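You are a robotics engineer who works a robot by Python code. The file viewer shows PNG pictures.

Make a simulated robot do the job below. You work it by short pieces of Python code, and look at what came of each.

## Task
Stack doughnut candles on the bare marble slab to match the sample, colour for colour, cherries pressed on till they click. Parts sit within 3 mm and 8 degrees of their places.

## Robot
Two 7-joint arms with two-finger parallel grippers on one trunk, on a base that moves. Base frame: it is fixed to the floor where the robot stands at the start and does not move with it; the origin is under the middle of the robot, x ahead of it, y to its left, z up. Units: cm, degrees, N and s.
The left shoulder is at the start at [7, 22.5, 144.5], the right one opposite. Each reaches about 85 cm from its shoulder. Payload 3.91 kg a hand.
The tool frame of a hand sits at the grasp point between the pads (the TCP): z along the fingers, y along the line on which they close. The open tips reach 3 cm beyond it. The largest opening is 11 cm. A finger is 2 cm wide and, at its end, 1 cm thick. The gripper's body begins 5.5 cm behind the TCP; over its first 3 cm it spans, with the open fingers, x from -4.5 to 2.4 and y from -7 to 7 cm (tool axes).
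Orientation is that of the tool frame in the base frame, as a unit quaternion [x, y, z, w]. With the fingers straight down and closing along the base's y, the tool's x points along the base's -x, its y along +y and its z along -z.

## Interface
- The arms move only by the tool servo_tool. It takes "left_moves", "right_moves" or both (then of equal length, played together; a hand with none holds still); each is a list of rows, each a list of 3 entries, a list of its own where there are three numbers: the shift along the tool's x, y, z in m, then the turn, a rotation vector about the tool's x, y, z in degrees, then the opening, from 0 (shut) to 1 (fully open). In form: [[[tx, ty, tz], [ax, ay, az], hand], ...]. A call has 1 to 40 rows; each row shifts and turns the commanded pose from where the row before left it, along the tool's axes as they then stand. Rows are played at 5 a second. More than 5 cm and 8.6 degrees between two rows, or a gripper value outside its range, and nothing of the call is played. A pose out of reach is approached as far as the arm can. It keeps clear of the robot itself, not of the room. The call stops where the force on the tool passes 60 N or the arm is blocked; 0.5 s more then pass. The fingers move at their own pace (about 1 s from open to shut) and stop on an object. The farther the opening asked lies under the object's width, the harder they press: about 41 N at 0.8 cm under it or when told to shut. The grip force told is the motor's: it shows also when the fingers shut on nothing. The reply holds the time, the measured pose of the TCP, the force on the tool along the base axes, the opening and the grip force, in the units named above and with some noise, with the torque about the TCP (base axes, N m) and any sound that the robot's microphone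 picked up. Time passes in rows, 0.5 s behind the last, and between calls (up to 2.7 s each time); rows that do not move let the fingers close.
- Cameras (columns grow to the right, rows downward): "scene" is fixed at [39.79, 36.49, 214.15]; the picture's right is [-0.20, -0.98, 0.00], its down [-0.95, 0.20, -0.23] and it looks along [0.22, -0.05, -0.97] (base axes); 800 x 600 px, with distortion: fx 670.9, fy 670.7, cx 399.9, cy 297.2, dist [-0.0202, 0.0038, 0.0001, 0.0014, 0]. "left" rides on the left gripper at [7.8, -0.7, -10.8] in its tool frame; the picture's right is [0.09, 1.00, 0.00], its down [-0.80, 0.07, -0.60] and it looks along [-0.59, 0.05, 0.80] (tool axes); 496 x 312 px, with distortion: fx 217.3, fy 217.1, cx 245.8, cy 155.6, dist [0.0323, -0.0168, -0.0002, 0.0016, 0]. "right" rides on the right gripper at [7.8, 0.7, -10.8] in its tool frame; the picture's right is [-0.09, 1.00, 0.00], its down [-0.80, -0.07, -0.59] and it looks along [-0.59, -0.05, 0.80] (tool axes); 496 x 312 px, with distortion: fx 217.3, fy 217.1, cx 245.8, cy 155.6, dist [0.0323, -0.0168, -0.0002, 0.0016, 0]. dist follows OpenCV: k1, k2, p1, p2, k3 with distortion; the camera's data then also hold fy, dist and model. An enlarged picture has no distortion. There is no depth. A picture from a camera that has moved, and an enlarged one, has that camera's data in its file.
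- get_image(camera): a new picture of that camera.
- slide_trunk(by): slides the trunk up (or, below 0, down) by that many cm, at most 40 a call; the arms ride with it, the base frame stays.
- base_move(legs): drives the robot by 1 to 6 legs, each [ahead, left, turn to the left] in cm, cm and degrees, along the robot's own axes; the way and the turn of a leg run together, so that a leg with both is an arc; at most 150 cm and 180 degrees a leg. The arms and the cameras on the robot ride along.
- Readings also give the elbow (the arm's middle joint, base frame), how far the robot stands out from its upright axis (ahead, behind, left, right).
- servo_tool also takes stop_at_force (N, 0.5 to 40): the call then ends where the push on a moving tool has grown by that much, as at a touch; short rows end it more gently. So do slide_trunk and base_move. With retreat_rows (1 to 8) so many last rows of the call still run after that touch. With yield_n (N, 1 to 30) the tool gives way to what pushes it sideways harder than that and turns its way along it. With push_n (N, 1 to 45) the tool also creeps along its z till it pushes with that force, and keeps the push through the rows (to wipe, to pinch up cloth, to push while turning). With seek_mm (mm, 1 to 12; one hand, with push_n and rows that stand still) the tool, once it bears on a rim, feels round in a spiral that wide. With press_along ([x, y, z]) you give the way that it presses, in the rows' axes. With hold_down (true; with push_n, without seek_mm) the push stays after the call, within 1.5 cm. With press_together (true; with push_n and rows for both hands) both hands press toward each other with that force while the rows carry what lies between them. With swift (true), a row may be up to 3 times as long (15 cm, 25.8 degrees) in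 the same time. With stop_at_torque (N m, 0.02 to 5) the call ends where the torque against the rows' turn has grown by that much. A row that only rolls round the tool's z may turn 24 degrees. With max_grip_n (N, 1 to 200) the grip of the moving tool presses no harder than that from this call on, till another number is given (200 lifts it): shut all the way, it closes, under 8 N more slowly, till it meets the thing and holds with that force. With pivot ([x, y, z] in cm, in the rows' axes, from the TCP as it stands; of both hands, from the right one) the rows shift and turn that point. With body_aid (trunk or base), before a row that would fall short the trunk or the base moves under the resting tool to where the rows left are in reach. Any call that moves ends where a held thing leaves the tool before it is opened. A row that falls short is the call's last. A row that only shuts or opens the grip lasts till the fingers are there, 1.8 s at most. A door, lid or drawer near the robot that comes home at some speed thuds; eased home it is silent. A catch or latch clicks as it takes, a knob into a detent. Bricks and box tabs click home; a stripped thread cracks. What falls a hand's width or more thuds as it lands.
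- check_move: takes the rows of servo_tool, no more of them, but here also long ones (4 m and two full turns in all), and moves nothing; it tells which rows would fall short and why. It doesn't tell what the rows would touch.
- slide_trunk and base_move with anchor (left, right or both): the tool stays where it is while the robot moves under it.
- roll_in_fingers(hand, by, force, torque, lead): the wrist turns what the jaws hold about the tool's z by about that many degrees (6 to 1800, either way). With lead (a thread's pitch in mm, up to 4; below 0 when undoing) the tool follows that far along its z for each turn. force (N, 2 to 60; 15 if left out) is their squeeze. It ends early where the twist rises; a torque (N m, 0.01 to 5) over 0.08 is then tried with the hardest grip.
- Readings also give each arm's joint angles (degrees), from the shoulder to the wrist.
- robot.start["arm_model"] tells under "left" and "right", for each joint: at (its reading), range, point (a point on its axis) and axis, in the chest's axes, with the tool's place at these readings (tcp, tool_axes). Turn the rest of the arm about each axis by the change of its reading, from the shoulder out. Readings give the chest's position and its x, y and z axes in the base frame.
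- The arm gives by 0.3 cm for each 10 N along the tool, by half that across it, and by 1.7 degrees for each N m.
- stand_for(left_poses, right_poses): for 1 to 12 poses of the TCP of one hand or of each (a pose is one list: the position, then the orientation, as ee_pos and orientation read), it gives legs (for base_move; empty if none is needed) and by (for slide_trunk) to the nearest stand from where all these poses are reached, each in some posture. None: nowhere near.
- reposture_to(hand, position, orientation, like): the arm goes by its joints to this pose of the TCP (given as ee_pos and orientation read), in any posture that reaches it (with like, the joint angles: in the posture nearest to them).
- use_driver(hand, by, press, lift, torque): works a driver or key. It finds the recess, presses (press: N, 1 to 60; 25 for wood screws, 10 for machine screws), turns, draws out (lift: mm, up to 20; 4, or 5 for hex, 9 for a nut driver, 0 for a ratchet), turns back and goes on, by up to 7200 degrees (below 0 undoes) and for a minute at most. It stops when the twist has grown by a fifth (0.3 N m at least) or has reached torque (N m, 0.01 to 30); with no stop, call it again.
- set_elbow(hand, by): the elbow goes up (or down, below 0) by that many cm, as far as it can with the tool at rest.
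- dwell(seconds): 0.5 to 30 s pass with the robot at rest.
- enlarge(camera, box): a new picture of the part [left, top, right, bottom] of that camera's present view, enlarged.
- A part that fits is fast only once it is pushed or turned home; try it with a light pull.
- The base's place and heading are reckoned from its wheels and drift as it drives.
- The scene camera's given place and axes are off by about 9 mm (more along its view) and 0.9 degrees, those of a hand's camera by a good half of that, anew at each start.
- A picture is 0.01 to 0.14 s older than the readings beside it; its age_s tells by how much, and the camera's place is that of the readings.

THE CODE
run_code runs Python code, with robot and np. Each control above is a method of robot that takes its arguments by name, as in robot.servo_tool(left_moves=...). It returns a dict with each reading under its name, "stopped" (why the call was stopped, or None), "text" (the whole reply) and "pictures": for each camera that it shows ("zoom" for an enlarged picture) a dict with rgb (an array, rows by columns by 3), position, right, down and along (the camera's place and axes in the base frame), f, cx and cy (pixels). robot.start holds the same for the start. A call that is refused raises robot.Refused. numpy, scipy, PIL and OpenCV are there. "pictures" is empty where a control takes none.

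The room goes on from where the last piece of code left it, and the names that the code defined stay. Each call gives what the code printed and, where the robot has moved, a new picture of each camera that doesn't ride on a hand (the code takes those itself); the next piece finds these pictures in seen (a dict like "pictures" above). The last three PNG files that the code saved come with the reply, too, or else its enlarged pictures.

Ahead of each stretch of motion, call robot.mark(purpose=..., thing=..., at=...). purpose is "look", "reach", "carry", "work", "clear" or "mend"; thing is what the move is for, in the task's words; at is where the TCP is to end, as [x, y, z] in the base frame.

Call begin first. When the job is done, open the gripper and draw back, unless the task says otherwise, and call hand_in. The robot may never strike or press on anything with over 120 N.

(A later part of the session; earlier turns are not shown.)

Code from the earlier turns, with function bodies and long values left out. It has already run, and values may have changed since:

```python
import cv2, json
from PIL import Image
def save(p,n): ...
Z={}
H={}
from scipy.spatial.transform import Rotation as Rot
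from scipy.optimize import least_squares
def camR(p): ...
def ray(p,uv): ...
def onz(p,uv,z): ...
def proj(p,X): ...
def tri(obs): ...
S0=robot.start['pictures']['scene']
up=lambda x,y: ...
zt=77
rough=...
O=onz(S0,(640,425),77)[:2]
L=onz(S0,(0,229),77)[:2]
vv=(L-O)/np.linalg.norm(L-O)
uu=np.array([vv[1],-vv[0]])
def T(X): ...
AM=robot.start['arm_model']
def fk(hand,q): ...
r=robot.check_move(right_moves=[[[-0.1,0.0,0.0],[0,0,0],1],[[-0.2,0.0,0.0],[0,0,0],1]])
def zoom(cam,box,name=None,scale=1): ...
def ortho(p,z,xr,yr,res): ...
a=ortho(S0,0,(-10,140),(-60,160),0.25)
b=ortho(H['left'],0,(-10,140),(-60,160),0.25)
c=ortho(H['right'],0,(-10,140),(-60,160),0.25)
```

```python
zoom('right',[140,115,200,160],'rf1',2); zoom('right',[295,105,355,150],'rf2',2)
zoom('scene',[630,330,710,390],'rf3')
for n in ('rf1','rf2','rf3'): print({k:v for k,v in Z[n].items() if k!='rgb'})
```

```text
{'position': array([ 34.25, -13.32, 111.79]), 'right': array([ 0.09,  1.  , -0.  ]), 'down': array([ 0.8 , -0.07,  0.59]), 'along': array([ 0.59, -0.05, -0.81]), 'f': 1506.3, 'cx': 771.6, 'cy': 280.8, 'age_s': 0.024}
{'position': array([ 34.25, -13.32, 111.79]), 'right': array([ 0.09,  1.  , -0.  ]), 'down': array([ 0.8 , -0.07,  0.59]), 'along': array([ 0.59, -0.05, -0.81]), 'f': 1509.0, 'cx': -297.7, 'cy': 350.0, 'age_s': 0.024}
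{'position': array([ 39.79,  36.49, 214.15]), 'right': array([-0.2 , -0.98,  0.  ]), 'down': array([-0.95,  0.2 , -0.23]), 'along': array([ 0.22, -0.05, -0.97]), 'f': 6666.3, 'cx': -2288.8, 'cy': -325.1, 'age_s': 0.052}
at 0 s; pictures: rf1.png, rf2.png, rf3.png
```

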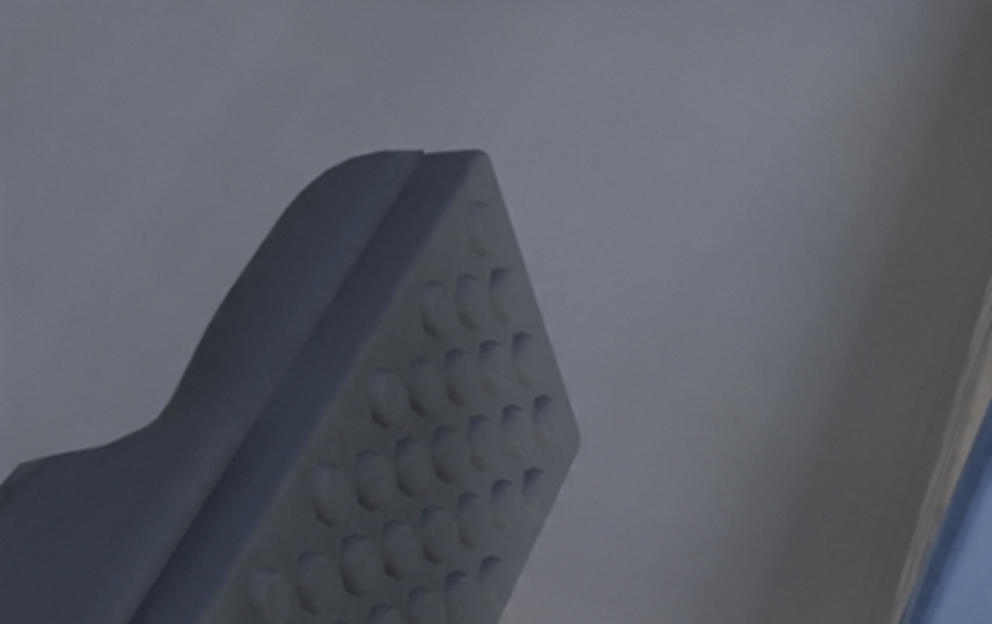

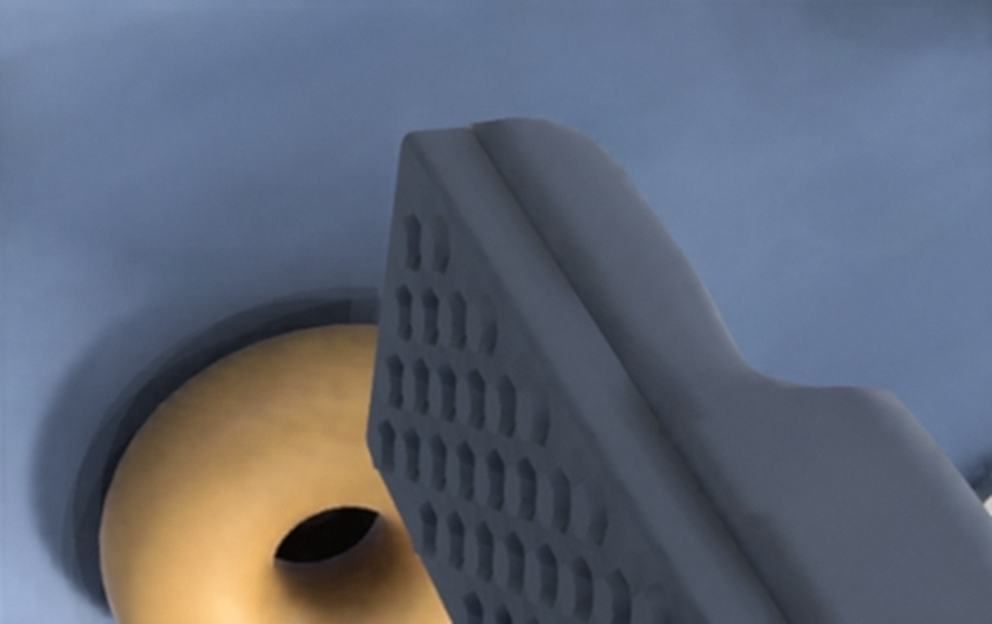

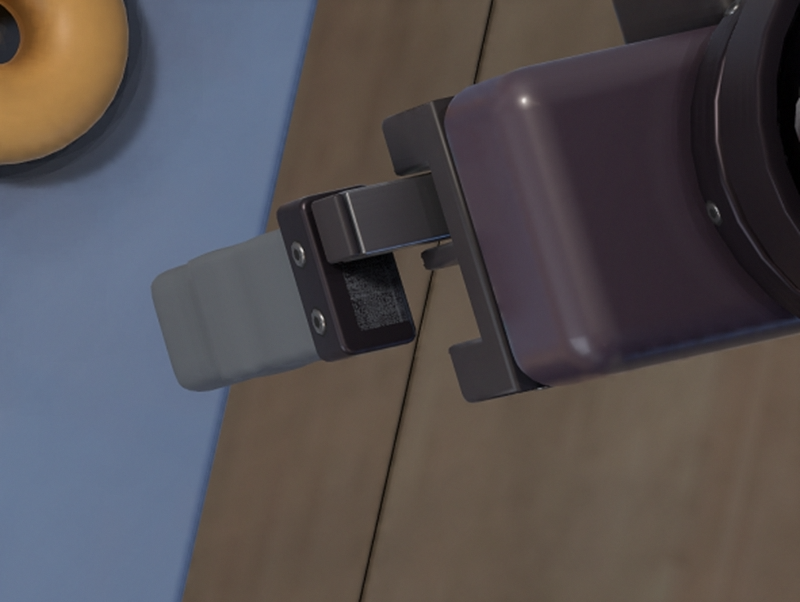

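```python
zoom('left',[120,92,180,137],'lf1',2); zoom('left',[305,110,365,155],'lf2',2)
zoom('scene',[180,380,320,485],'lf3')
```

```text
at 0 s; pictures: lf1.png, lf2.png, lf3.png
```

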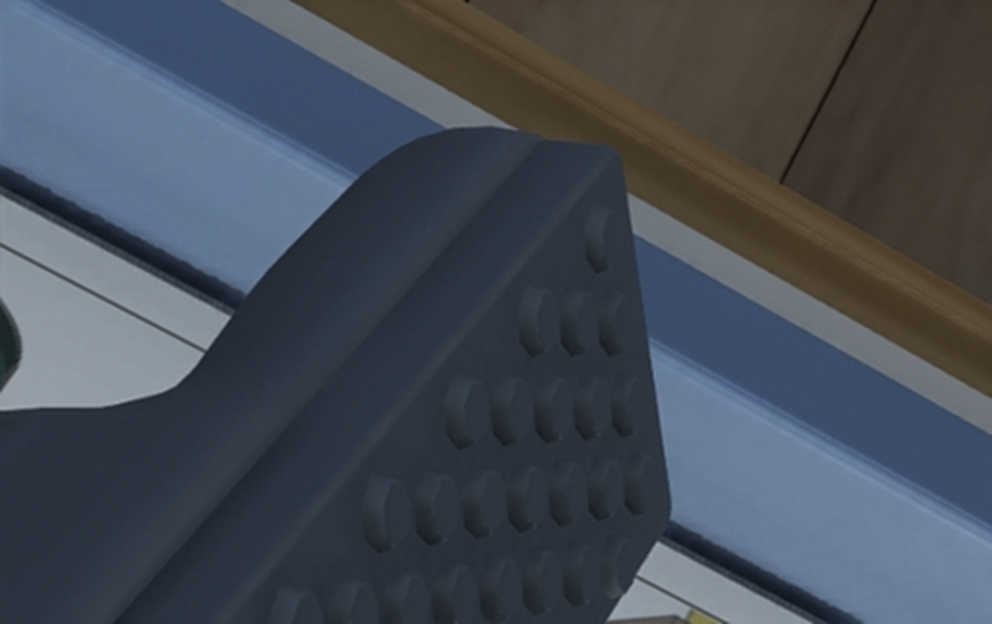

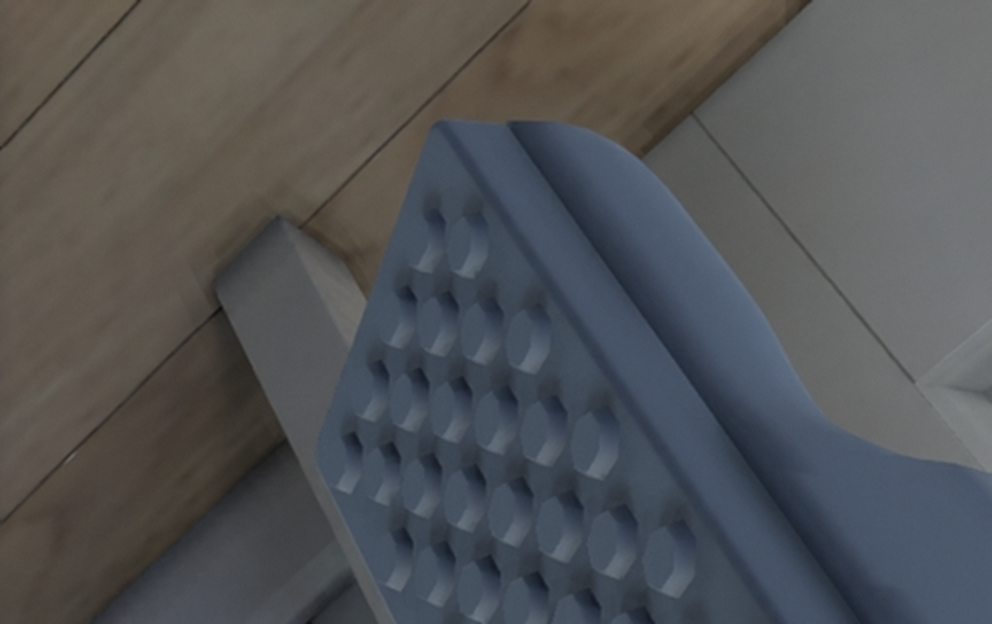

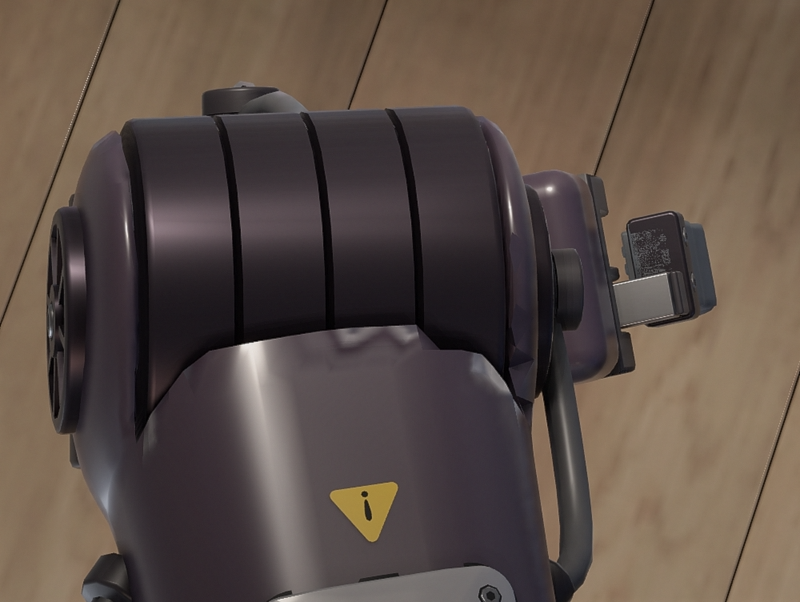

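```python
def tool_pose(r,h): return np.array(r[h+'_ee_pos'],float),Rot.from_quat(r[h+'_orientation']).as_matrix()
MN={}
for h in ('left','right'):
    t,R=tool_pose(robot.start,h); 
    U_,_,V_=np.linalg.svd(R.T@camR(H[h])); MN[h]=(R.T@(H[h]['position']-t),U_@V_)
    with np.printoptions(precision=4): print(h,MN[h][0]);print(MN[h][1].T)
u2=lambda x,y:((x+.5)/2-.5,(y+.5)/2-.5)
PADS=[('right',Z['rf1'],u2(487,150),(1,-1),11.0),('right',Z['rf1'],u2(581,438),(-1,-1),11.0),('right',Z['rf2'],u2(402,131),(1,1),11.0),('right',Z['rf2'],u2(367,443),(-1,1),11.0),
('left',Z['lf1'],u2(618,146),(1,-1),11.0),('left',Z['lf1'],u2(672,515),(-1,-1),11.0),('left',Z['lf2'],u2(437,120),(1,1),11.0),('left',Z['lf2'],u2(316,452),(-1,1),11.0)]
def ncoord(p,uv):
    v=ray(p,uv)[0]@np.linalg.inv(camR(p)).T; return v[:2]/v[2]
for h,p,uv,s,w in PADS:
    n=ncoord(p,uv); d=MN[h][1]@np.r_[n,1]; print(h,s,MN[h][0]+d*(3-MN[h][0][2])/d[2])
```

```text
left [  7.8017  -0.8717 -10.8627]
[[ 0.089   0.996  -0.0011]
 [-0.8005  0.0709 -0.5951]
 [-0.5926  0.0538  0.8037]]
right [  7.7607   0.5537 -10.8756]
[[-0.0907  0.9959 -0.0011]
 [-0.8009 -0.0736 -0.5942]
 [-0.5918 -0.0531  0.8043]]
right (1, -1) [ 0.71 -5.59  3.  ]
right (-1, -1) [-1.11 -5.61  3.  ]
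right (1, 1) [0.63 4.94 3.  ]
right (-1, 1) [-1.21  4.95  3.  ]
left (1, -1) [ 1.47 -6.13  3.  ]
left (-1, -1) [-0.58 -6.15  3.  ]
left (1, 1) [1.32 5.68 3.  ]
left (-1, 1) [-0.7   5.66  3.  ]
at 0 s; pictures: none, as the robot has not moved
```

```python
def corr(p,d):
    q=dict(p); R=camR(p); U_,_,V_=np.linalg.svd(R); R=U_@V_
    q['position']=np.asarray(p['position'],float)+R@d[3:6]
    R2=R@Rot.from_rotvec(np.radians(d[:3])).as_matrix()
    q['right'],q['down'],q['along']=R2.T
    return q
def orth2uv(p,ij):
    X=np.array([140-ij[1]*.25,160-ij[0]*.25,0]); return proj(p,X)
OB=[] # cam,pic,uv,point,sigma(rad)
def add(cam,p,uv,n,s): OB.append((cam,p,np.array(uv,float),n,s))
for n,a,b in [('f1',(83,268),(91,290)),('f2',(261,150),(266,175)),('f3',(463,373),(467,400))]:
    add('scene',S0,orth2uv(S0,a),n,.002); add('left',H['left'],orth2uv(H['left'],b),n,.004)
add('scene',S0,orth2uv(S0,(463,373)),'f3',.002)
for n,a,b in [('tealB',(385,529),(915,217)),('chocC',(267,522),(1119,262)),('plainD',(435,432),(793,364)),('plainC',(323,394),(940,436)),('cupR',(479,313),(687,493)),('shR',(190,541),(1254,238))]:
    add('scene',Z['c'],a,n,.001); add('right',H['right'],up(*b),n,.004)
add('scene',Z['b'],(557,416),'pinkB',.001); add('left',H['left'],up(643,519),'pinkB',.004)
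add('scene',Z['b'],(688,537),'shL',.001); add('left',H['left'],up(578,437),'shL',.004)
hts=dict(tealB=.6,chocC=1.1,plainD=1.1,plainC=1.1,cupR=.2,shR=.3,shL=.3,pinkB=.6)
names=['f1','f2','f3']+list(hts)
X0={n:onz([o for o in OB if o[3]==n][0][1],[o for o in OB if o[3]==n][0][2],0 if n[0]=='f' else 77) for n in names}
ci=dict(scene=0,left=6,right=12)
tR,RR=tool_pose(robot.start,'right')
def res(x):
    r=[]
    for c,s in (('scene',(.9,.9)),('left',(.5,.5)),('right',(.5,.5))):
        d=x[ci[c]:ci[c]+6]; r+=list(d[:3]/s[0])+list(d[3:]/s[1])
    zt=x[18]
    for c,p,uv,n,s in OB:
        i=19+2*names.index(n); X=np.r_[x[i:i+2],0 if n[0]=='f' else zt+hts[n]]
        q=corr(p,x[ci[c]:ci[c]+6]); cc=(X-q['position'])@camR(q)
        r+=list((cc[:2]/cc[2]-ncoord(p,uv))/s)
    for h,p,uv,s,w in PADS:
        d=x[ci[h]:ci[h]+6]; pos=np.array([7.8,.7 if h=='right' else -.7,-10.85])+MN[h][1]@d[3:]; R=MN[h][1]@Rot.from_rotvec(np.radians(d[:3])).as_matrix()
        cc=(np.array([.95*s[0],s[1]*w/2,3])-pos)@R
        r+=list((cc[:2]/cc[2]-ncoord(p,uv))/.002)
    q=corr(Z['rf3'],x[:6]); cc=(tR+RR@np.array([0,6.2,2.85])-q['position'])@camR(q)
    r+=list((cc[:2]/cc[2]-ncoord(Z['rf3'],(166,331)))/.0015)
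    return np.array(r)
x0=np.r_[np.zeros(18),77,np.concatenate([X0[n][:2] for n in names])]
s=least_squares(res,x0); x=s.x; print(s.cost,x[:18].reshape(3,6),x[18]); C=np.linalg.inv(s.jac.T@s.jac); print(np.sqrt(np.diag(C))[:19]); print(s.fun)
CAL={c:x[ci[c]:ci[c]+6].copy() for c in ci}; zt=x[18]
```

```text
14.00494350938264 [[-1.2   0.34  0.26 -0.08  1.71  1.35]
 [-0.07  0.65 -0.42 -0.13  0.14  1.28]
 [ 0.12 -0.15 -0.46  0.24 -0.05 -0.82]] 81.99591292627427
[0.27 0.27 0.25 0.58 0.59 0.5  0.3  0.31 0.14 0.09 0.08 0.04 0.38 0.4  0.16 0.13 0.11 0.05 0.23]
[-1.34  0.38  0.29 -0.09  1.9   1.5  -0.14  1.31 -0.84 -0.27  0.28  2.57  0.25 -0.31 -0.92  0.48 -0.11 -1.64  0.28 -0.07  0.36  0.13 -0.64 -0.07 -0.76 -0.43
  0.32 -0.3   0.79 -0.35  0.32 -0.3   0.31  0.06  0.26  0.14 -0.13 -0.66 -0.04 -0.63 -0.29  0.24 -0.31  0.18  0.01 -0.39  0.06 -0.47 -0.04  0.48 -0.11  0.68
 -0.24  0.02 -0.21 -0.12  0.28  0.07  0.4   0.25  0.04  0.44 -0.14  0.79 -0.2  -0.15  0.12  0.07  0.27  0.2  -0.08 -0.04  0.22  0.33 -0.07  0.09  0.04 -0.48
 -0.3  -0.06 -0.06  0.36]
at 0 s; pictures: none, as the robot has not moved
```

```python
cs=lambda p:corr(p,CAL['scene'])
S=cs(S0)
O=onz(S,(640,425),zt)[:2]; L=onz(S,(0,229),zt)[:2]
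vv=(L-O)/np.linalg.norm(L-O); uu=np.array([vv[1],-vv[0]]); print(O,uu,vv,np.degrees(np.arctan2(uu[1],uu[0])))
for k,v in rough.items(): print(k,onz(S,v,zt+.7),T(onz(S,v,zt+.7)))
print('leg',T(onz(cs(Z['e']),(258,243),0)),T(onz(cs(Z['e']),(263,217),0)),T(onz(cs(Z['e']),(280,251),0)))
print('legL',T(onz(S,(146,291),0)),T(onz(S,(140,302),0)))
HL=corr(H['left'],CAL['left']);HR=corr(H['right'],CAL['right'])
for z in (0,15,30,50,70): print('strip',z,T(onz(HL,up(285,188),z)),T(onz(HL,up(900,545),z)))
print('wall L',T(onz(S,(62,400),0)),T(onz(S,(0,555),0)),T(onz(S,(110,300),0)))
print('wall back',T(onz(S,(700,310),0)),T(onz(HR,up(0,70),0)),T(onz(HR,up(640,330),0)))
for z in (104,106,108,110): print('sheet',T(onz(cs(Z['sheet']),(68,47),z)),T(onz(cs(Z['sheet']),(786,256),z)))
print(T(onz(cs(Z['sheet']),(34,383),zt)),T(onz(cs(Z['sheet']),(628,561),zt)))
for z in (20,25,30):
    e=cs(Z['e']);print(z,'col',onz(e,(275,569),z),onz(e,(403,540),z),'base',onz(e,(315,305),z),onz(e,(115,490),z),onz(e,(520,520),z))
def height(p,base,top,zb):
    B=onz(p,base,zb); v=ray(p,top)[0];o=p['position']; s=((B-o)[:2]@v[:2])/(v[:2]@v[:2]); return T(B),(o+s*v)[2]-zb
sl=cs(Z['slab'])
for b,t in (((183,247),(214,179)),((373,311),(435,227)),((566,377),(625,316))): print(height(sl,b,t,zt+1.5))
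print('slab th',height(sl,(637,523),(643,514),zt))
sm=cs(Z['sample']); print('box',height(sm,(33,427),(21,331),zt))
print('r ext',T([0,0,0]))
```

```text
[31.35 -9.34] [ 0.87 -0.49] [0.49 0.87] -29.164666633992592
cupL [121.62  85.91  82.7 ] [ 32.41 127.16  82.7 ]
purple [124.76  72.84  82.7 ] [ 41.52 117.28  82.7 ]
cherryA [117.95  75.64  82.7 ] [ 34.21 116.41  82.7 ]
chocA [112.92  80.52  82.7 ] [ 27.44 118.21  82.7 ]
pinkA [90.51 71.56 82.7 ] [12.23 99.47 82.7 ]
tealA [85.23 64.14 82.7 ] [11.24 90.42 82.7 ]
cherryB [84.   57.38 82.7 ] [13.46 83.91 82.7 ]
cherryC [80.83 70.5  82.7 ] [ 4.3  93.83 82.7 ]
chocB [77.99 59.18 82.7 ] [ 7.33 82.56 82.7 ]
pinkB [72.55 51.42 82.7 ] [ 6.37 73.13 82.7 ]
plainA [78.77 45.   82.7 ] [14.93 70.56 82.7 ]
yellow [105.9   44.86  82.7 ] [38.69 83.65 82.7 ]
blue [106.48  33.43  82.7 ] [44.76 73.96 82.7 ]
plainB [80.02 16.46 82.7 ] [29.93 46.24 82.7 ]
white [84.7   2.07 82.7 ] [41.03 35.95 82.7 ]
cupM [79.82 -8.34 82.7 ] [41.84 24.49 82.7 ]
green [ 75.53 -17.15  82.7 ] [42.38 14.7  82.7 ]
cupR [ 57.44 -18.39  82.7 ] [27.19  4.81 82.7 ]
plainC [53.86 -4.16 82.7 ] [17.13 15.49 82.7 ]
plainD [ 49.16 -11.83  82.7 ] [16.77  6.5  82.7 ]
chocC [45.05  2.68 82.7 ] [ 6.11 17.17 82.7 ]
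tealB [42.57 -6.09 82.7 ] [ 8.22  8.3  82.7 ]
T_nr [31.39 -9.09 82.7 ] [-0.09  0.24 82.7 ]
T_fr [ 76.26 -33.7   82.7 ] [51.09  0.61 82.7 ]
T_fl [144.12  88.56  82.7 ] [ 50.76 140.43  82.7 ]
T_nl [ 96.2  107.04  82.7 ] [ -0.09 133.22  82.7 ]
peg1 [74.84  6.44 82.7 ] [30.29 34.97 82.7 ]
peg2 [70.55 -0.6  82.7 ] [29.97 26.73 82.7 ]
peg3 [66.32 -7.39 82.7 ] [29.59 18.74 82.7 ]
slab_fl [80.66  8.14 82.7 ] [34.54 39.29 82.7 ]
slab_fr [ 67.57 -13.6   82.7 ] [33.7  13.93 82.7 ]
slab_nr [59.92 -8.72 82.7 ] [24.65 14.46 82.7 ]
sheet_bl [65.22 46.13 82.7 ] [ 2.55 64.94 82.7 ]
sheet_br [44.86  9.14 82.7 ] [ 2.79 22.71 82.7 ]
leg [1.03 5.68 0.  ] [5.16 5.95 0.  ] [0.85 2.06 0.  ]
legL [  4.9  135.59   0.  ] [  0.92 136.11   0.  ]
strip 0 [42.78 10.49  0.  ] [ 43.87 160.2   -0.  ]
strip 15 [34.29 16.37 15.  ] [ 35.25 147.92  15.  ]
strip 30 [25.8  22.25 30.  ] [ 26.63 135.63  30.  ]
strip 50 [14.48 30.09 50.  ] [ 15.13 119.26  50.  ]
strip 70 [ 3.16 37.93 70.  ] [  3.63 102.88  70.  ]
wall L [-35.74 148.12   0.  ] [-84.29 148.15   0.  ] [ -1.34 145.72   0.  ]
wall back [ 51.74 -38.06   0.  ] [ 58.47 -98.94   0.  ] [58.08  1.48  0.  ]
sheet [ 19.47  66.03 104.  ] [ 19.58  21.86 104.  ]
sheet [ 18.81  65.62 106.  ] [ 18.92  22.27 106.  ]
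sheet [ 18.15  65.21 108.  ] [ 18.26  22.67 108.  ]
sheet [ 17.49  64.8  110.  ] [ 17.6   23.08 110.  ]
[ 2.68 65.1  82.  ] [ 2.86 22.6  82.  ]
20 col [-7.23  7.62 20.  ] [ -7.33 -10.36  20.  ] base [25.33 -6.67 20.  ] [ 7.21 26.51 20.  ] [ -8.22 -26.69  20.  ]
25 col [-6.04  8.38 25.  ] [-6.14 -9.13 25.  ] base [25.67 -5.54 25.  ] [ 8.02 26.78 25.  ] [ -7.01 -25.04  25.  ]
30 col [-4.86  9.14 30.  ] [-4.95 -7.9  30.  ] base [26.01 -4.41 30.  ] [ 8.83 27.05 30.  ] [ -5.8  -23.39  30.  ]
(array([29.81, 34.84, 83.5 ]), np.float64(8.16932491792258))
(array([29.47, 26.84, 83.5 ]), np.float64(10.72029925560662))
(array([29.08, 18.77, 83.5 ]), np.float64(8.324190312334778))
slab th (array([24.55, 14.31, 82.  ]), np.float64(1.1153813809925595))
box (array([36.71, 68.86, 82.  ]), np.float64(9.017247405744598))
r ext [-31.93  -7.13   0.  ]
at 0 s; pictures: none, as the robot has not moved
```

```python
def ik(hand,pos,R,q0,elbow=None,w=0.02):
    rg=np.array(AM[hand]['range'])
    def f(q):
        x,Rr,P,A=fk(hand,q)
        r=[x-pos,Rot.from_matrix(Rr@R.T).as_rotvec()*30]
        r.append((P[3]-elbow)*w if elbow is not None else (q-q0)*0.002)
        return np.concatenate(r)
    s=least_squares(f,np.clip(q0,rg[:,0]+3.1,rg[:,1]-3.1),bounds=(rg[:,0]+3,rg[:,1]-3),max_nfev=60)
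    return s.x,np.linalg.norm(s.fun[:6])
# table frame: x=u, y=v
def Rz(a): return Rot.from_euler('z',a,degrees=True).as_matrix()
R0=np.diag([-1.,1,-1])
def Rtool(yaw,lean=0): return Rz(yaw)@Rot.from_euler('y',lean,degrees=True).as_matrix()@R0   # yaw 0: camera on the -x side; lean>0: wrist away from camera side
def sheet_d(P):
    a=np.array([2.7,0,82]);e=np.array([18,0,108.7])-a;Ln=np.linalg.norm(e);e=e/Ln
    s=np.clip((P-a)@e,0,Ln);v=np.clip(P[:,1],22.6,65.1)
    Q=a+s[:,None]*e;Q[:,1]=v
    return np.linalg.norm(P-Q,axis=1)
def body(hand,q,st):
    x,R,P,A=fk(hand,q); pts=[];rad=[];nm=[]
    def seg(a,b,r,n,k=8):
        for t in np.linspace(0,1,k): pts.append(a+(b-a)*t);rad.append(r);nm.append(n)
    seg(P[2],P[3],6,'upper');seg(P[3]-3*A[3],P[3]+3*A[3],6,'elbow',3);seg(P[3],P[4],5,'fore',15)
    seg(P[4]-2.5*A[4],P[4]+2.5*A[4],4.5,'j5',3);seg(P[5]-2.5*A[5],P[5]+2.5*A[5],4.5,'j6',3);seg(P[5],P[6],4.5,'j7',3)
    seg(x+R@[0,-4.5,-8],x+R@[0,4.5,-8],3,'palm',4);seg(x+R@[8.5,0,-12],x+R@[4,0,-15],2.8,'cam',3)
    pts=np.array(pts)@Rz(st[2]).T+[st[0],st[1],st[3]]
    return pts,np.array(rad),nm
def clear(hand,q,st):
    p,r,n=body(hand,q,st); d=sheet_d(p)-r; i=d.argmin(); return round(d[i],1),n[i],round(min((54-p[:,0]-r).min(),(143-p[:,1]-r).min()),1)
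def ikT(hand,X,R,st,q0,el=None):
    Rs=Rz(st[2]); return ik(hand,Rs.T@(np.array(X)-[st[0],st[1],st[3]]),Rs.T@R,np.array(q0,float),el)
PEG=[(29.8,34.85),(29.5,26.8),(29.1,18.8)]
for st in [(-14,34,0,144.5),(-14,34,0,136),(-14,36,-15,140)]:
  print('stand',st)
  for h,sg in (('right',-1),('left',1)):
    for sw in (45,75,110):
      el=np.array([20,sg*(22.5+40*np.sin(np.radians(sw))),-15-40*np.cos(np.radians(sw))])
      out=[]
      for pg in PEG:
        q,e=ikT(h,[*pg,86.5],Rtool(-90*sg),st,[30,60,0,70,-40,-20,0],el)
        out.append((round(e,1),clear(h,q,st)[:2],q.round().astype(int).tolist(),round(fk(h,q)[2][3][2]+st[3])))
      print(h,sw);[print('    ',str(o).replace('np.float64','')) for o in out]
```

```text
stand (-14, 34, 0, 144.5)
right 45
     ((0.0), ((-1.0), 'fore'), [24, -1, -42, 55, -44, -68, -9], 118)
     ((0.0), ((3.7), 'fore'), [25, 11, -44, 62, -59, -60, 4], 118)
     ((0.0), ((5.5), 'j6'), [23, 22, -42, 68, -63, -55, 4], 119)
right 75
     ((0.0), ((1.8), 'fore'), [33, 1, -55, 50, -56, -57, 11], 120)
     ((0.0), ((5.2), 'j6'), [37, 15, -65, 61, -63, -45, 22], 122)
     ((0.0), ((5.9), 'j6'), [37, 27, -67, 68, -62, -38, 21], 123)
right 110
     ((0.0), ((5.8), 'j6'), [49, 1, -88, 48, -61, -29, 38], 125)
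     ((0.0), ((5.6), 'j6'), [53, 15, -95, 62, -59, -24, 42], 127)
     ((0.0), ((6.6), 'j6'), [55, 28, -99, 71, -55, -20, 39], 129)
left 45
     ((0.0), ((-0.9), 'fore'), [25, 2, -42, 56, -49, -66, -4], 118)
     ((0.0), ((-1.4), 'fore'), [25, -10, -42, 47, -30, -70, -19], 119)
     ((1.3), ((0.1), 'fore'), [31, -20, -48, 33, -26, -64, -16], 122)
left 75
     ((0.0), ((2.3), 'fore'), [35, 5, -59, 52, -59, -52, 16], 121)
     ((0.0), ((0.1), 'fore'), [29, -9, -47, 44, -40, -65, -6], 120)
     ((1.3), ((0.1), 'fore'), [31, -20, -48, 32, -26, -64, -16], 122)
left 110
     ((0.0), ((5.9), 'j6'), [51, 5, -91, 52, -60, -27, 40], 126)
     ((0.0), ((3.3), 'fore'), [39, -9, -63, 37, -54, -51, 15], 122)
     ((1.3), ((0.1), 'fore'), [31, -20, -48, 32, -26, -64, -15], 122)
stand (-14, 34, 0, 136)
right 45
     ((0.0), ((-1.9), 'fore'), [29, -2, -36, 62, -81, -74, 24], 111)
     ((0.0), ((5.7), 'j6'), [43, 19, -66, 75, -81, -43, 42], 116)
     ((0.0), ((6.4), 'j6'), [38, 31, -59, 82, -81, -42, 35], 116)
right 75
     ((0.0), ((-1.9), 'fore'), [29, -2, -37, 62, -81, -74, 24], 111)
     ((0.0), ((5.7), 'j6'), [44, 20, -67, 75, -81, -42, 43], 116)
     ((0.0), ((6.5), 'j6'), [41, 32, -64, 83, -79, -38, 37], 117)
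right 110
     ((0.1), ((-1.8), 'fore'), [29, -1, -37, 62, -81, -73, 25], 111)
     ((0.0), ((6.0), 'j6'), [63, 21, -96, 79, -69, -21, 55], 123)
     ((0.0), ((7.0), 'j6'), [64, 34, -99, 86, -65, -20, 50], 124)
left 45
     ((0.0), ((-4.7), 'fore'), [24, -2, -28, 66, -81, -80, 18], 109)
     ((0.0), ((-4.4), 'fore'), [17, -11, -33, 68, -31, -88, -24], 109)
     ((0.0), ((-4.5), 'fore'), [25, -20, -40, 53, -22, -83, -24], 111)
left 75
     ((0.0), ((-4.7), 'fore'), [24, -2, -29, 66, -81, -80, 18], 110)
     ((0.0), ((-0.2), 'fore'), [42, -5, -59, 52, -77, -56, 37], 115)
     ((0.0), ((-4.1), 'fore'), [28, -19, -41, 50, -35, -81, -12], 112)
left 110
     ((0.1), ((-4.7), 'fore'), [24, -2, -29, 66, -81, -80, 18], 110)
     ((0.0), ((3.8), 'elbow'), [60, -4, -91, 55, -72, -25, 56], 121)
     ((0.0), ((0.2), 'fore'), [43, -20, -53, 36, -63, -63, 22], 117)
stand (-14, 36, -15, 140)
right 45
     ((0.0), ((-4.2), 'fore'), [23, -13, -41, 54, -31, -78, -33], 114)
     ((0.0), ((0.3), 'fore'), [24, -3, -36, 59, -53, -76, -18], 113)
     ((0.0), ((5.3), 'j6'), [29, 7, -39, 61, -69, -66, -5], 115)
right 75
     ((0.0), ((-3.0), 'fore'), [29, -12, -45, 49, -46, -73, -16], 115)
     ((0.0), ((3.1), 'fore'), [38, 0, -57, 53, -69, -56, 10], 117)
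     ((0.0), ((5.7), 'j6'), [42, 12, -63, 60, -72, -45, 13], 119)
right 110
     ((0.0), ((2.1), 'fore'), [45, -12, -70, 39, -65, -47, 18], 120)
     ((0.0), ((5.4), 'j6'), [56, 1, -91, 54, -67, -26, 33], 123)
     ((0.0), ((6.3), 'j6'), [59, 13, -95, 63, -65, -21, 31], 125)
left 45
     ((0.0), ((-0.1), 'fore'), [26, 18, -44, 73, -76, -58, 36], 115)
     ((0.0), ((-0.9), 'fore'), [28, 5, -41, 62, -69, -66, 29], 114)
     ((0.0), ((-2.6), 'fore'), [25, -9, -35, 54, -38, -77, -3], 114)
left 75
     ((0.0), ((2.3), 'elbow'), [40, 24, -67, 74, -72, -41, 49], 119)
     ((0.0), ((1.7), 'elbow'), [41, 10, -64, 61, -72, -47, 46], 118)
     ((0.0), ((0.2), 'fore'), [34, -7, -44, 47, -56, -68, 20], 116)
left 110
     ((0.0), ((6.6), 'j6'), [58, 25, -97, 77, -63, -23, 63], 125)
     ((0.0), ((6.4), 'j6'), [57, 11, -94, 63, -66, -24, 64], 124)
     ((0.0), ((5.3), 'elbow'), [52, -6, -81, 41, -67, -33, 52], 122)
at 0 s; pictures: none, as the robot has not moved
```

```python
parts=['cupL','cupM','cupR','chocA','chocB','chocC','plainA','plainB','plainC','plainD','purple','pinkA','pinkB','tealA','tealB','yellow','white','cherryA','cherryB','cherryC']
SZ={}
for n in parts:
    x,y=rough[n]; SZ[n]=zoom('scene',[x-60,y-45,x+60,y+45])
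def Wd(X): X=np.asarray(X,float); return np.r_[O+X[0]*uu+X[1]*vv,X[2:]]
def patch(p,c,z,half=4,res=.04):
    # top-down patch in table axes (up = +u, left = +v)
    g=np.arange(-half,half,res)+res/2; A_,B_=np.meshgrid(-g,-g,indexing='ij')
    P=np.c_[c[0]+A_.ravel()*uu[0]+B_.ravel()*vv[0],c[1]+A_.ravel()*uu[1]+B_.ravel()*vv[1],np.full(A_.size,z)]
    uv=proj(p,P).astype(np.float32).reshape(len(g),len(g),2)
    return cv2.remap(p['rgb'],uv[...,0],uv[...,1],cv2.INTER_CUBIC)
ims=[patch(cs(SZ[n]),onz(S,rough[n],zt+.9),zt+.9) for n in parts]
for pix,k,h in (((386,240),'s1',15.),((410,228),'s2',17.5),((400,248),'s3',15.)):
    p=cs(Z[k]); ims.append(patch(p,onz(p,pix,zt+h),zt+h))
ims.append(ims[0]*0)
Image.fromarray(np.vstack([np.hstack(ims[i:i+6]) for i in range(0,24,6)])).save('parts.png')
```

```text
at 0 s; pictures: parts.png
```

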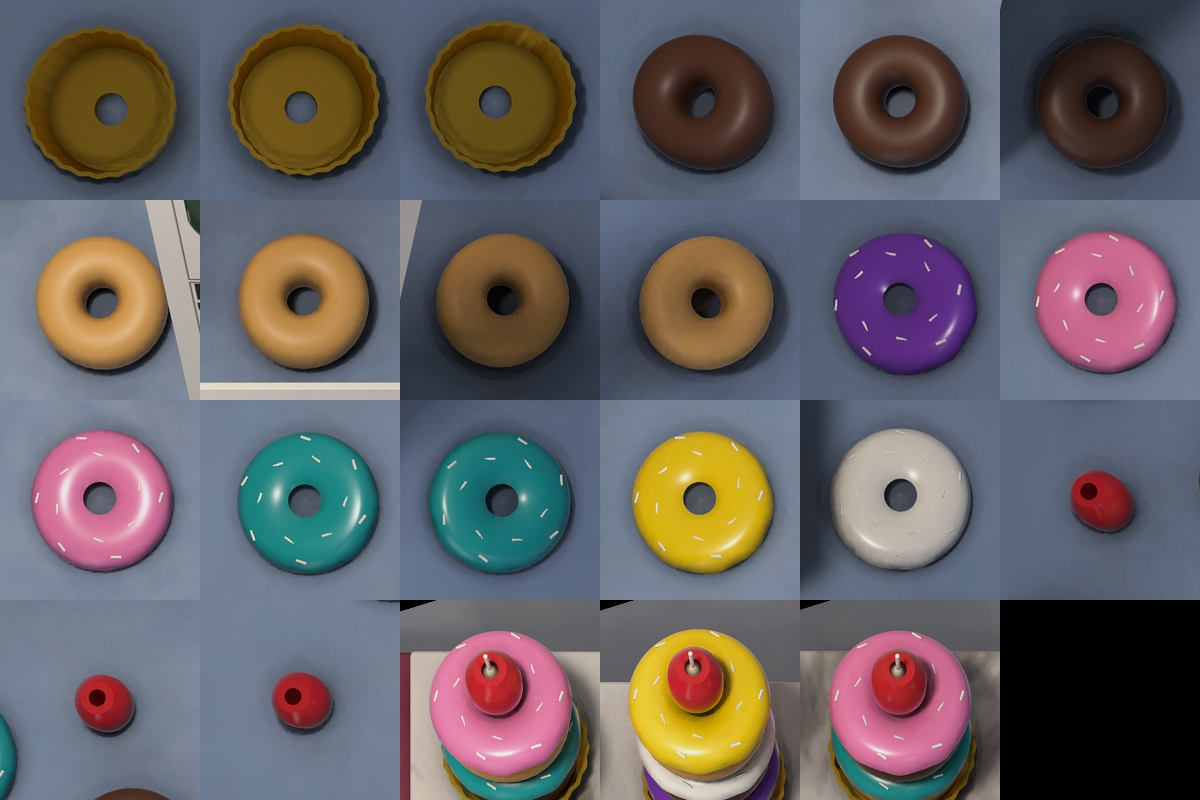

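```python
ic=['purple','pinkA','pinkB','tealA','tealB','yellow','white']
ims=[]
for n in ic:
    x,y=rough[n]; p=cs(zoom('scene',[x-30,y-22,x+30,y+22])); ims.append(patch(p,onz(S,rough[n],zt+.9),zt+.9,3.3,.022))
p=cs(Z['s1']); ims.append(patch(p,onz(p,(386,240),zt+15),zt+15,3.3,.022))
Image.fromarray(np.vstack([np.hstack(ims[i:i+4]) for i in range(0,8,4)])).save('icing.png')
zoom('scene',[490,205,600,275],'pegs')
zoom('scene',[530,215,570,250],'peg2')
```

```text
at 0 s; pictures: icing.png, pegs.png, peg2.png
```

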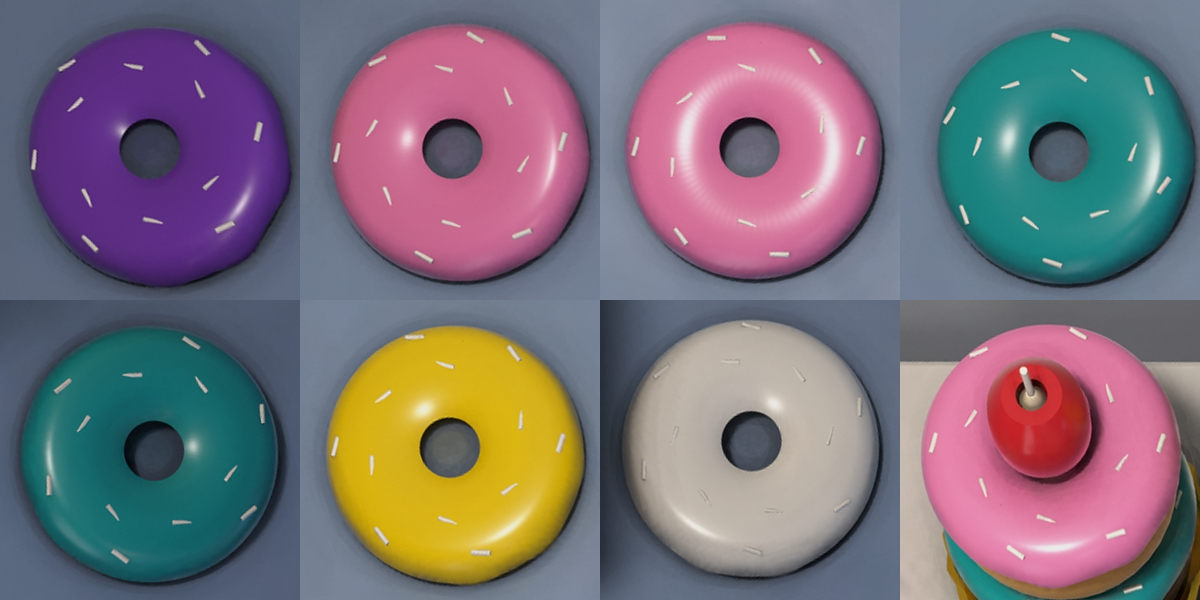

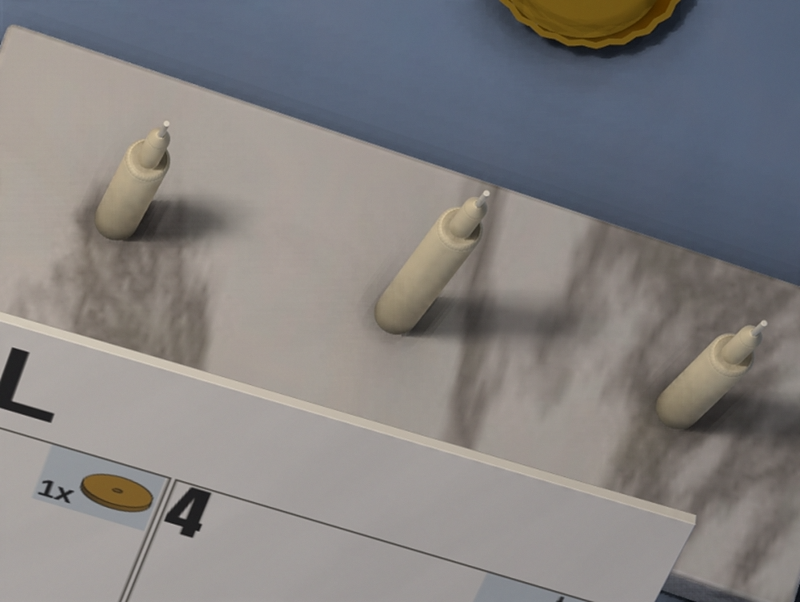

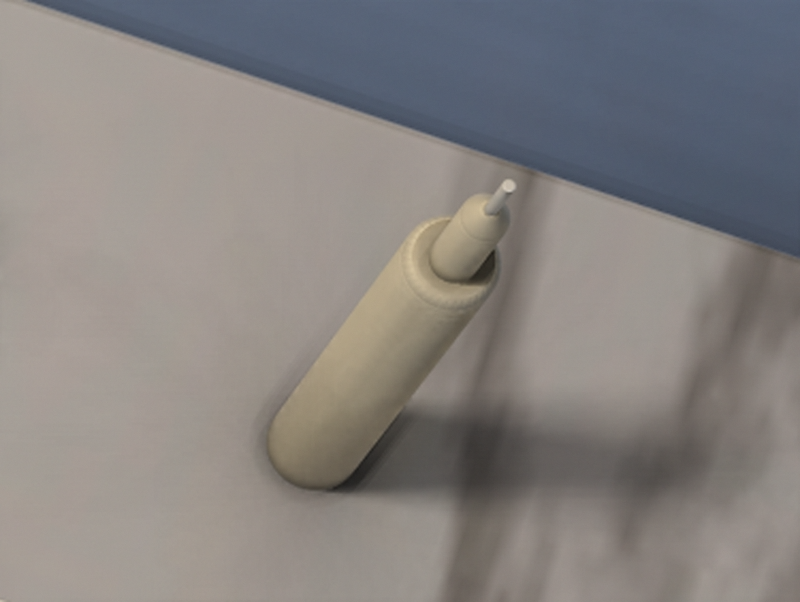

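```python
PT={n:T(onz(S,rough[n],zt+.9))[:2] for n in parts}
def elb(h,sw):
    sg=1 if h=='left' else -1
    return np.array([15,sg*(22.5+40*np.sin(np.radians(sw))),-15-40*np.cos(np.radians(sw))])
def show(h,name,X,R,st,sw=110):
    q,e=ikT(h,X,R,st,[50,25,-90,70,-55,-20,30],elb(h,sw))
    print(f'{h[0]} {name:8s} e={e:.1f}',str(clear(h,q,st)).replace('np.float64',''),q.round().astype(int),(fk(h,q)[2][3]@Rz(st[2]).T+[st[0],st[1],st[3]]).round())
    return q
for st in [(-11,35,0,142)]:
    print(st)
    for n in ('cupR','plainD'): show('right',n,[*PT[n],85.5],Rtool(0,27),st)
    show('right','peg2',[*PEG[1],86.5],Rtool(0,27),st);show('right','peg2up',[*PEG[1],99],Rtool(0,27),st)
    for n in ('cupM','plainC','tealB','chocC','white'): show('right',n,[*PT[n],85.3],Rtool(90,-8),st)
    show('right','peg3',[*PEG[2],86.5],Rtool(90,-8),st);show('right','peg3up',[*PEG[2],97],Rtool(90,-8),st);show('right','peg2',[*PEG[1],90],Rtool(90,-8),st)
    for n in ('plainA','plainB','pinkA','pinkB','tealA','chocB','cherryB','cherryC','yellow'): show('left',n,[*PT[n],85.3],Rtool(-90),st)
    show('left','peg1',[*PEG[0],86.5],Rtool(-90),st);show('left','peg2',[*PEG[1],88.5],Rtool(-90),st);show('left','peg3',[*PEG[2],90],Rtool(-90),st)
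    show('left','over',[18,60,118],Rtool(-90),st);show('left','behind',[28,60,105],Rtool(-90),st)
    st=(-11,73,0,142)
    for n in ('cupL','purple','chocA','cherryA'): show('left',n,[*PT[n],85.3],Rtool(-60),st)
```

```text
(-11, 35, 0, 142)
r cupR     e=0.0 ((17.7), 'cam', (9.8)) [  58   31 -104   50  -75    7  111] [ 18.  -1. 128.]
r plainD   e=0.0 ((12.3), 'palm', (19.4)) [  53   46 -102   80  -70   -4  124] [ 13.  -8. 128.]
r peg2     e=0.0 ((3.6), 'fore', (9.1)) [ 34  -6  -6  28 -81 -88  89] [ 14.  16. 118.]
r peg2up   e=5.4 ((-0.9), 'fore', (11.6)) [   9  -10  -13   81    0 -112   16] [  2.  18. 113.]
r cupM     e=0.0 ((13.9), 'fore', (4.8)) [ 59  12 -96  42 -55  -4  28] [ 21.   8. 126.]
r plainC   e=0.0 ((4.4), 'j6', (29.2)) [  46   54 -103  103  -39  -27   35] [  9. -11. 128.]
r tealB    e=0.0 ((12.0), 'j6', (38.3)) [  49   68 -121  112  -21  -27   24] [  5. -15. 133.]
r chocC    e=0.0 ((3.6), 'palm', (39.7)) [  36   58 -109  114  -25  -40   30] [  6. -12. 127.]
r white    e=0.0 ((5.9), 'fore', (5.6)) [ 43  -6 -44  28 -49 -47  -9] [ 17.  17. 121.]
r peg3     e=0.0 ((8.1), 'j6', (17.4)) [ 54  40 -97  85 -51 -18  37] [ 15.  -5. 127.]
r peg3up   e=0.0 ((6.1), 'palm', (17.0)) [ 65  47 -95 102 -63 -16  50] [ 15.  -8. 133.]
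r peg2     e=0.0 ((5.3), 'j6', (16.2)) [ 56  30 -94  86 -59 -22  48] [ 18.  -1. 127.]
l plainA   e=0.0 ((0.2), 'j6', (31.6)) [  57   70 -119  102  -31  -21   23] [  5.  85. 135.]
l plainB   e=0.0 ((6.2), 'fore', (15.9)) [ 51  27 -92  75 -60 -28  42] [ 17.  69. 125.]
l pinkA    e=0.0 ((25.4), 'j5', (32.3)) [  62   74 -140   60  -14   22    8] [  3.  86. 136.]
l pinkB    e=0.0 ((4.8), 'j6', (40.2)) [  67   76 -144  108  -15  -22   17] [  3.  86. 137.]
l tealA    e=0.0 ((18.9), 'j5', (35.3)) [  72   79 -144   81  -18    5    8] [  2.  86. 139.]
l chocB    e=0.0 ((13.2), 'j6', (39.2)) [  70   83 -144   96  -17   -8    9] [ -0.  87. 139.]
l cherryB  e=0.0 ((13.3), 'j5', (33.1)) [  74   76 -143   89  -22   -3   13] [  3.  86. 138.]
l cherryC  e=0.0 ((24.0), 'j5', (37.9)) [  65   85 -144   80  -11    8    3] [ -2.  87. 139.]
l yellow   e=0.0 ((14.7), 'fore', (7.9)) [  67   37 -136   36  -32   29   24] [ 18.  74. 131.]
l peg1     e=0.0 ((5.9), 'elbow', (15.2)) [ 50   9 -88  64 -66 -33  47] [ 19.  60. 123.]
l peg2     e=0.0 ((5.3), 'j6', (15.2)) [ 48  -5 -82  52 -69 -38  47] [ 18.  53. 123.]
l peg3     e=0.0 ((2.6), 'fore', (17.4)) [ 34 -19 -51  42 -51 -70  12] [ 12.  46. 120.]
l over     e=1.4 ((14.1), 'palm', (27.2)) [ 128   70 -126  141  -81    9   68] [  6.  85. 148.]
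l behind   e=0.0 ((4.0), 'palm', (18.3)) [ 75  61 -93 113 -77 -13  51] [ 11.  82. 138.]
l cupL     e=0.0 ((45.2), 'upper', (5.8)) [  62   50 -121   43  -38   21   38] [ 13. 117. 132.]
l purple   e=0.0 ((41.9), 'upper', (5.7)) [  68   30 -141   35  -31   31   61] [ 20. 109. 131.]
l chocA    e=0.0 ((46.7), 'upper', (14.7)) [  58   62 -108   72  -42   -1   42] [  9. 121. 133.]
l cherryA  e=0.0 ((45.0), 'upper', (12.9)) [  58   50 -103   57  -48    2   40] [ 13. 117. 131.]
at 0 s; pictures: none, as the robot has not moved
```

```python
for st in [(-10,35,0,144),(-10,35,-6,143)]:
    print(st)
    for n in ('cupR','plainD'): show('right',n,[*PT[n],85.5],Rtool(-30,26),st)
    show('right','peg2',[*PEG[1],86.5],Rtool(-30,26),st);show('right','peg2up',[*PEG[1],99],Rtool(-30,26),st)
    for n in ('cupM','plainC','tealB','chocC','white'): show('right',n,[*PT[n],85.3],Rtool(90,-8),st)
    for n in ('plainA','plainB','pinkB','yellow'): show('left',n,[*PT[n],85.3],Rtool(-90,-8),st)
    show('left','peg1',[*PEG[0],86.5],Rtool(-90,-8),st);show('left','peg2',[*PEG[1],88.5],Rtool(-90,-8),st);show('left','peg3',[*PEG[2],90],Rtool(-90,-8),st);show('left','peg3',[*PEG[2],97],Rtool(-90,-8),st)
```

```text
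(-10, 35, 0, 144)
r cupR     e=0.0 ((16.8), 'cam', (12.2)) [  58   38 -110   56  -60   19  140] [ 17.  -5. 130.]
r plainD   e=0.0 ((12.1), 'cam', (22.0)) [  51   52 -106   82  -54    6  147] [ 12. -10. 131.]
r peg2     e=0.0 ((9.2), 'cam', (9.5)) [  58   14 -106   52  -62   14  159] [ 22.   7. 128.]
r peg2up   e=0.0 ((7.8), 'cam', (8.8)) [ 65  27 -92  78 -77   7 169] [ 22.   1. 132.]
r cupM     e=0.0 ((14.2), 'fore', (4.8)) [ 56  11 -97  39 -53  -4  27] [ 21.   9. 127.]
r plainC   e=0.0 ((4.5), 'j6', (29.4)) [  43   52 -103  100  -35  -28   33] [ 10. -10. 129.]
r tealB    e=0.0 ((12.0), 'j7', (38.3)) [  44   66 -119  108  -17  -27   22] [  5. -15. 133.]
r chocC    e=0.0 ((3.6), 'palm', (39.2)) [  33   56 -108  110  -21  -40   26] [  6. -12. 128.]
r white    e=0.0 ((6.4), 'fore', (5.6)) [ 40  -6 -43  27 -45 -47 -14] [ 17.  17. 122.]
l plainA   e=0.0 ((2.9), 'j6', (31.6)) [  55   70 -122   97  -23  -10   19] [  6.  85. 136.]
l plainB   e=0.0 ((6.2), 'fore', (16.7)) [ 49  31 -95  76 -49 -20  36] [ 17.  71. 126.]
l pinkB    e=0.0 ((6.2), 'palm', (40.2)) [  62   75 -143  101   -8  -10   15] [  4.  86. 139.]
l yellow   e=0.0 ((14.5), 'fore', (7.9)) [  61   35 -144   28  -15   43   35] [ 18.  73. 130.]
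l peg1     e=0.0 ((6.1), 'j6', (16.0)) [ 48  14 -91  68 -55 -26  42] [ 19.  63. 124.]
l peg2     e=0.0 ((5.3), 'j6', (15.8)) [ 48   1 -87  59 -59 -30  45] [ 19.  56. 124.]
l peg3     e=0.0 ((4.4), 'j6', (16.8)) [ 41 -13 -71  44 -58 -44  31] [ 16.  49. 123.]
l peg3     e=0.0 ((5.1), 'palm', (15.5)) [ 57 -11 -87  57 -70 -28  59] [ 21.  50. 128.]
(-10, 35, -6, 143)
r cupR     e=0.0 ((12.6), 'elbow', (13.3)) [ 25   7  22  39 -81 -92  84] [  8.   6. 117.]
r plainD   e=0.0 ((12.1), 'cam', (22.0)) [  53   46 -103   79  -61    4  145] [  9. -10. 129.]
r peg2     e=0.0 ((9.2), 'cam', (10.0)) [  62    4 -114   46  -62   21  160] [ 20.   9. 128.]
r peg2up   e=0.0 ((7.8), 'cam', (9.2)) [ 69  17 -97  72 -77  11 168] [ 21.   2. 133.]
r cupM     e=0.0 ((10.1), 'elbow', (4.8)) [ 44   1 -49  28 -54 -40 -12] [ 16.  11. 123.]
r plainC   e=0.0 ((4.5), 'j6', (29.4)) [  45   48 -100   99  -42  -28   32] [  7. -11. 127.]
r tealB    e=0.0 ((12.0), 'j7', (38.3)) [  45   64 -113  108  -26  -27   21] [  1. -15. 132.]
r chocC    e=0.0 ((3.6), 'palm', (40.4)) [  35   54 -105  110  -29  -40   26] [  2. -12. 127.]
r white    e=0.0 ((4.7), 'fore', (5.6)) [ 40 -15 -34  22 -32 -54 -33] [ 15.  18. 122.]
l plainA   e=0.0 ((2.8), 'j6', (31.6)) [  64   75 -138  101  -15   -9   22] [  9.  84. 138.]
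l plainB   e=0.0 ((6.6), 'j6', (16.4)) [ 50  39 -97  84 -47 -20  41] [ 19.  72. 127.]
l pinkB    e=0.0 ((6.2), 'palm', (39.2)) [  59   81 -144  104   -3  -10   14] [  6.  85. 139.]
l yellow   e=0.0 ((16.5), 'fore', (7.9)) [  63   47 -136   39  -22   36   27] [ 19.  75. 132.]
l peg1     e=0.0 ((6.3), 'j6', (15.5)) [ 49  22 -92  76 -54 -26  49] [ 21.  64. 125.]
l peg2     e=0.0 ((5.6), 'j6', (15.4)) [ 50   9 -90  68 -59 -28  54] [ 22.  57. 124.]
l peg3     e=0.0 ((5.0), 'j6', (15.6)) [ 49  -5 -84  54 -62 -32  52] [ 21.  49. 124.]
l peg3     e=0.0 ((5.1), 'palm', (15.3)) [ 60  -2 -89  67 -70 -25  68] [ 24.  50. 128.]
at 0 s; pictures: none, as the robot has not moved
```

```python
st=(-9.5,35.5,0,144.5)
def relpose(X,R): return [*(Rz(st[2]).T@(np.array(X)-[st[0],st[1],0])),*Rot.from_matrix(Rz(st[2]).T@R).as_quat()]
for n in ('cupM','cupR','plainC','plainD','tealB','chocC','white'):
    r=robot.stand_for(right_poses=[[float(a) for a in relpose([*PT[n],z],Rtool(90,-8))] for z in (85.2,92,98)]); print(n,r['text'].replace('\n',' '))
for n in ('plainA','plainB','pinkA','pinkB','tealA','chocB','cherryB','cherryC','yellow'):
    r=robot.stand_for(left_poses=[[float(a) for a in relpose([*PT[n],z],Rtool(-90,-8))] for z in (85.2,92,98)]); print(n,r['text'].replace('\n',' '))
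r=robot.stand_for(left_poses=[[float(a) for a in relpose([*p,z],Rtool(-90,-8))] for p in PEG for z in (89,92,98)]); print(r['text'])
```

```text
cupM legs: [] by: -20.0
cupR legs: [] by: 0.0
plainC legs: [] by: 0.0
plainD legs: [] by: 0.0
tealB legs: [] by: 0.0
chocC legs: [] by: 0.0
white legs: [] by: -20.0
plainA legs: [] by: 0.0
plainB legs: [] by: 0.0
pinkA legs: [] by: -20.0
pinkB legs: [] by: 0.0
tealA legs: [] by: -10.0
chocB legs: [] by: 0.0
cherryB legs: [] by: 0.0
cherryC legs: [] by: -10.0
yellow legs: [] by: -30.0
legs: [[0.0, -15.0, 0.0]]
by: 0.0
at 0 s; pictures: scene
```

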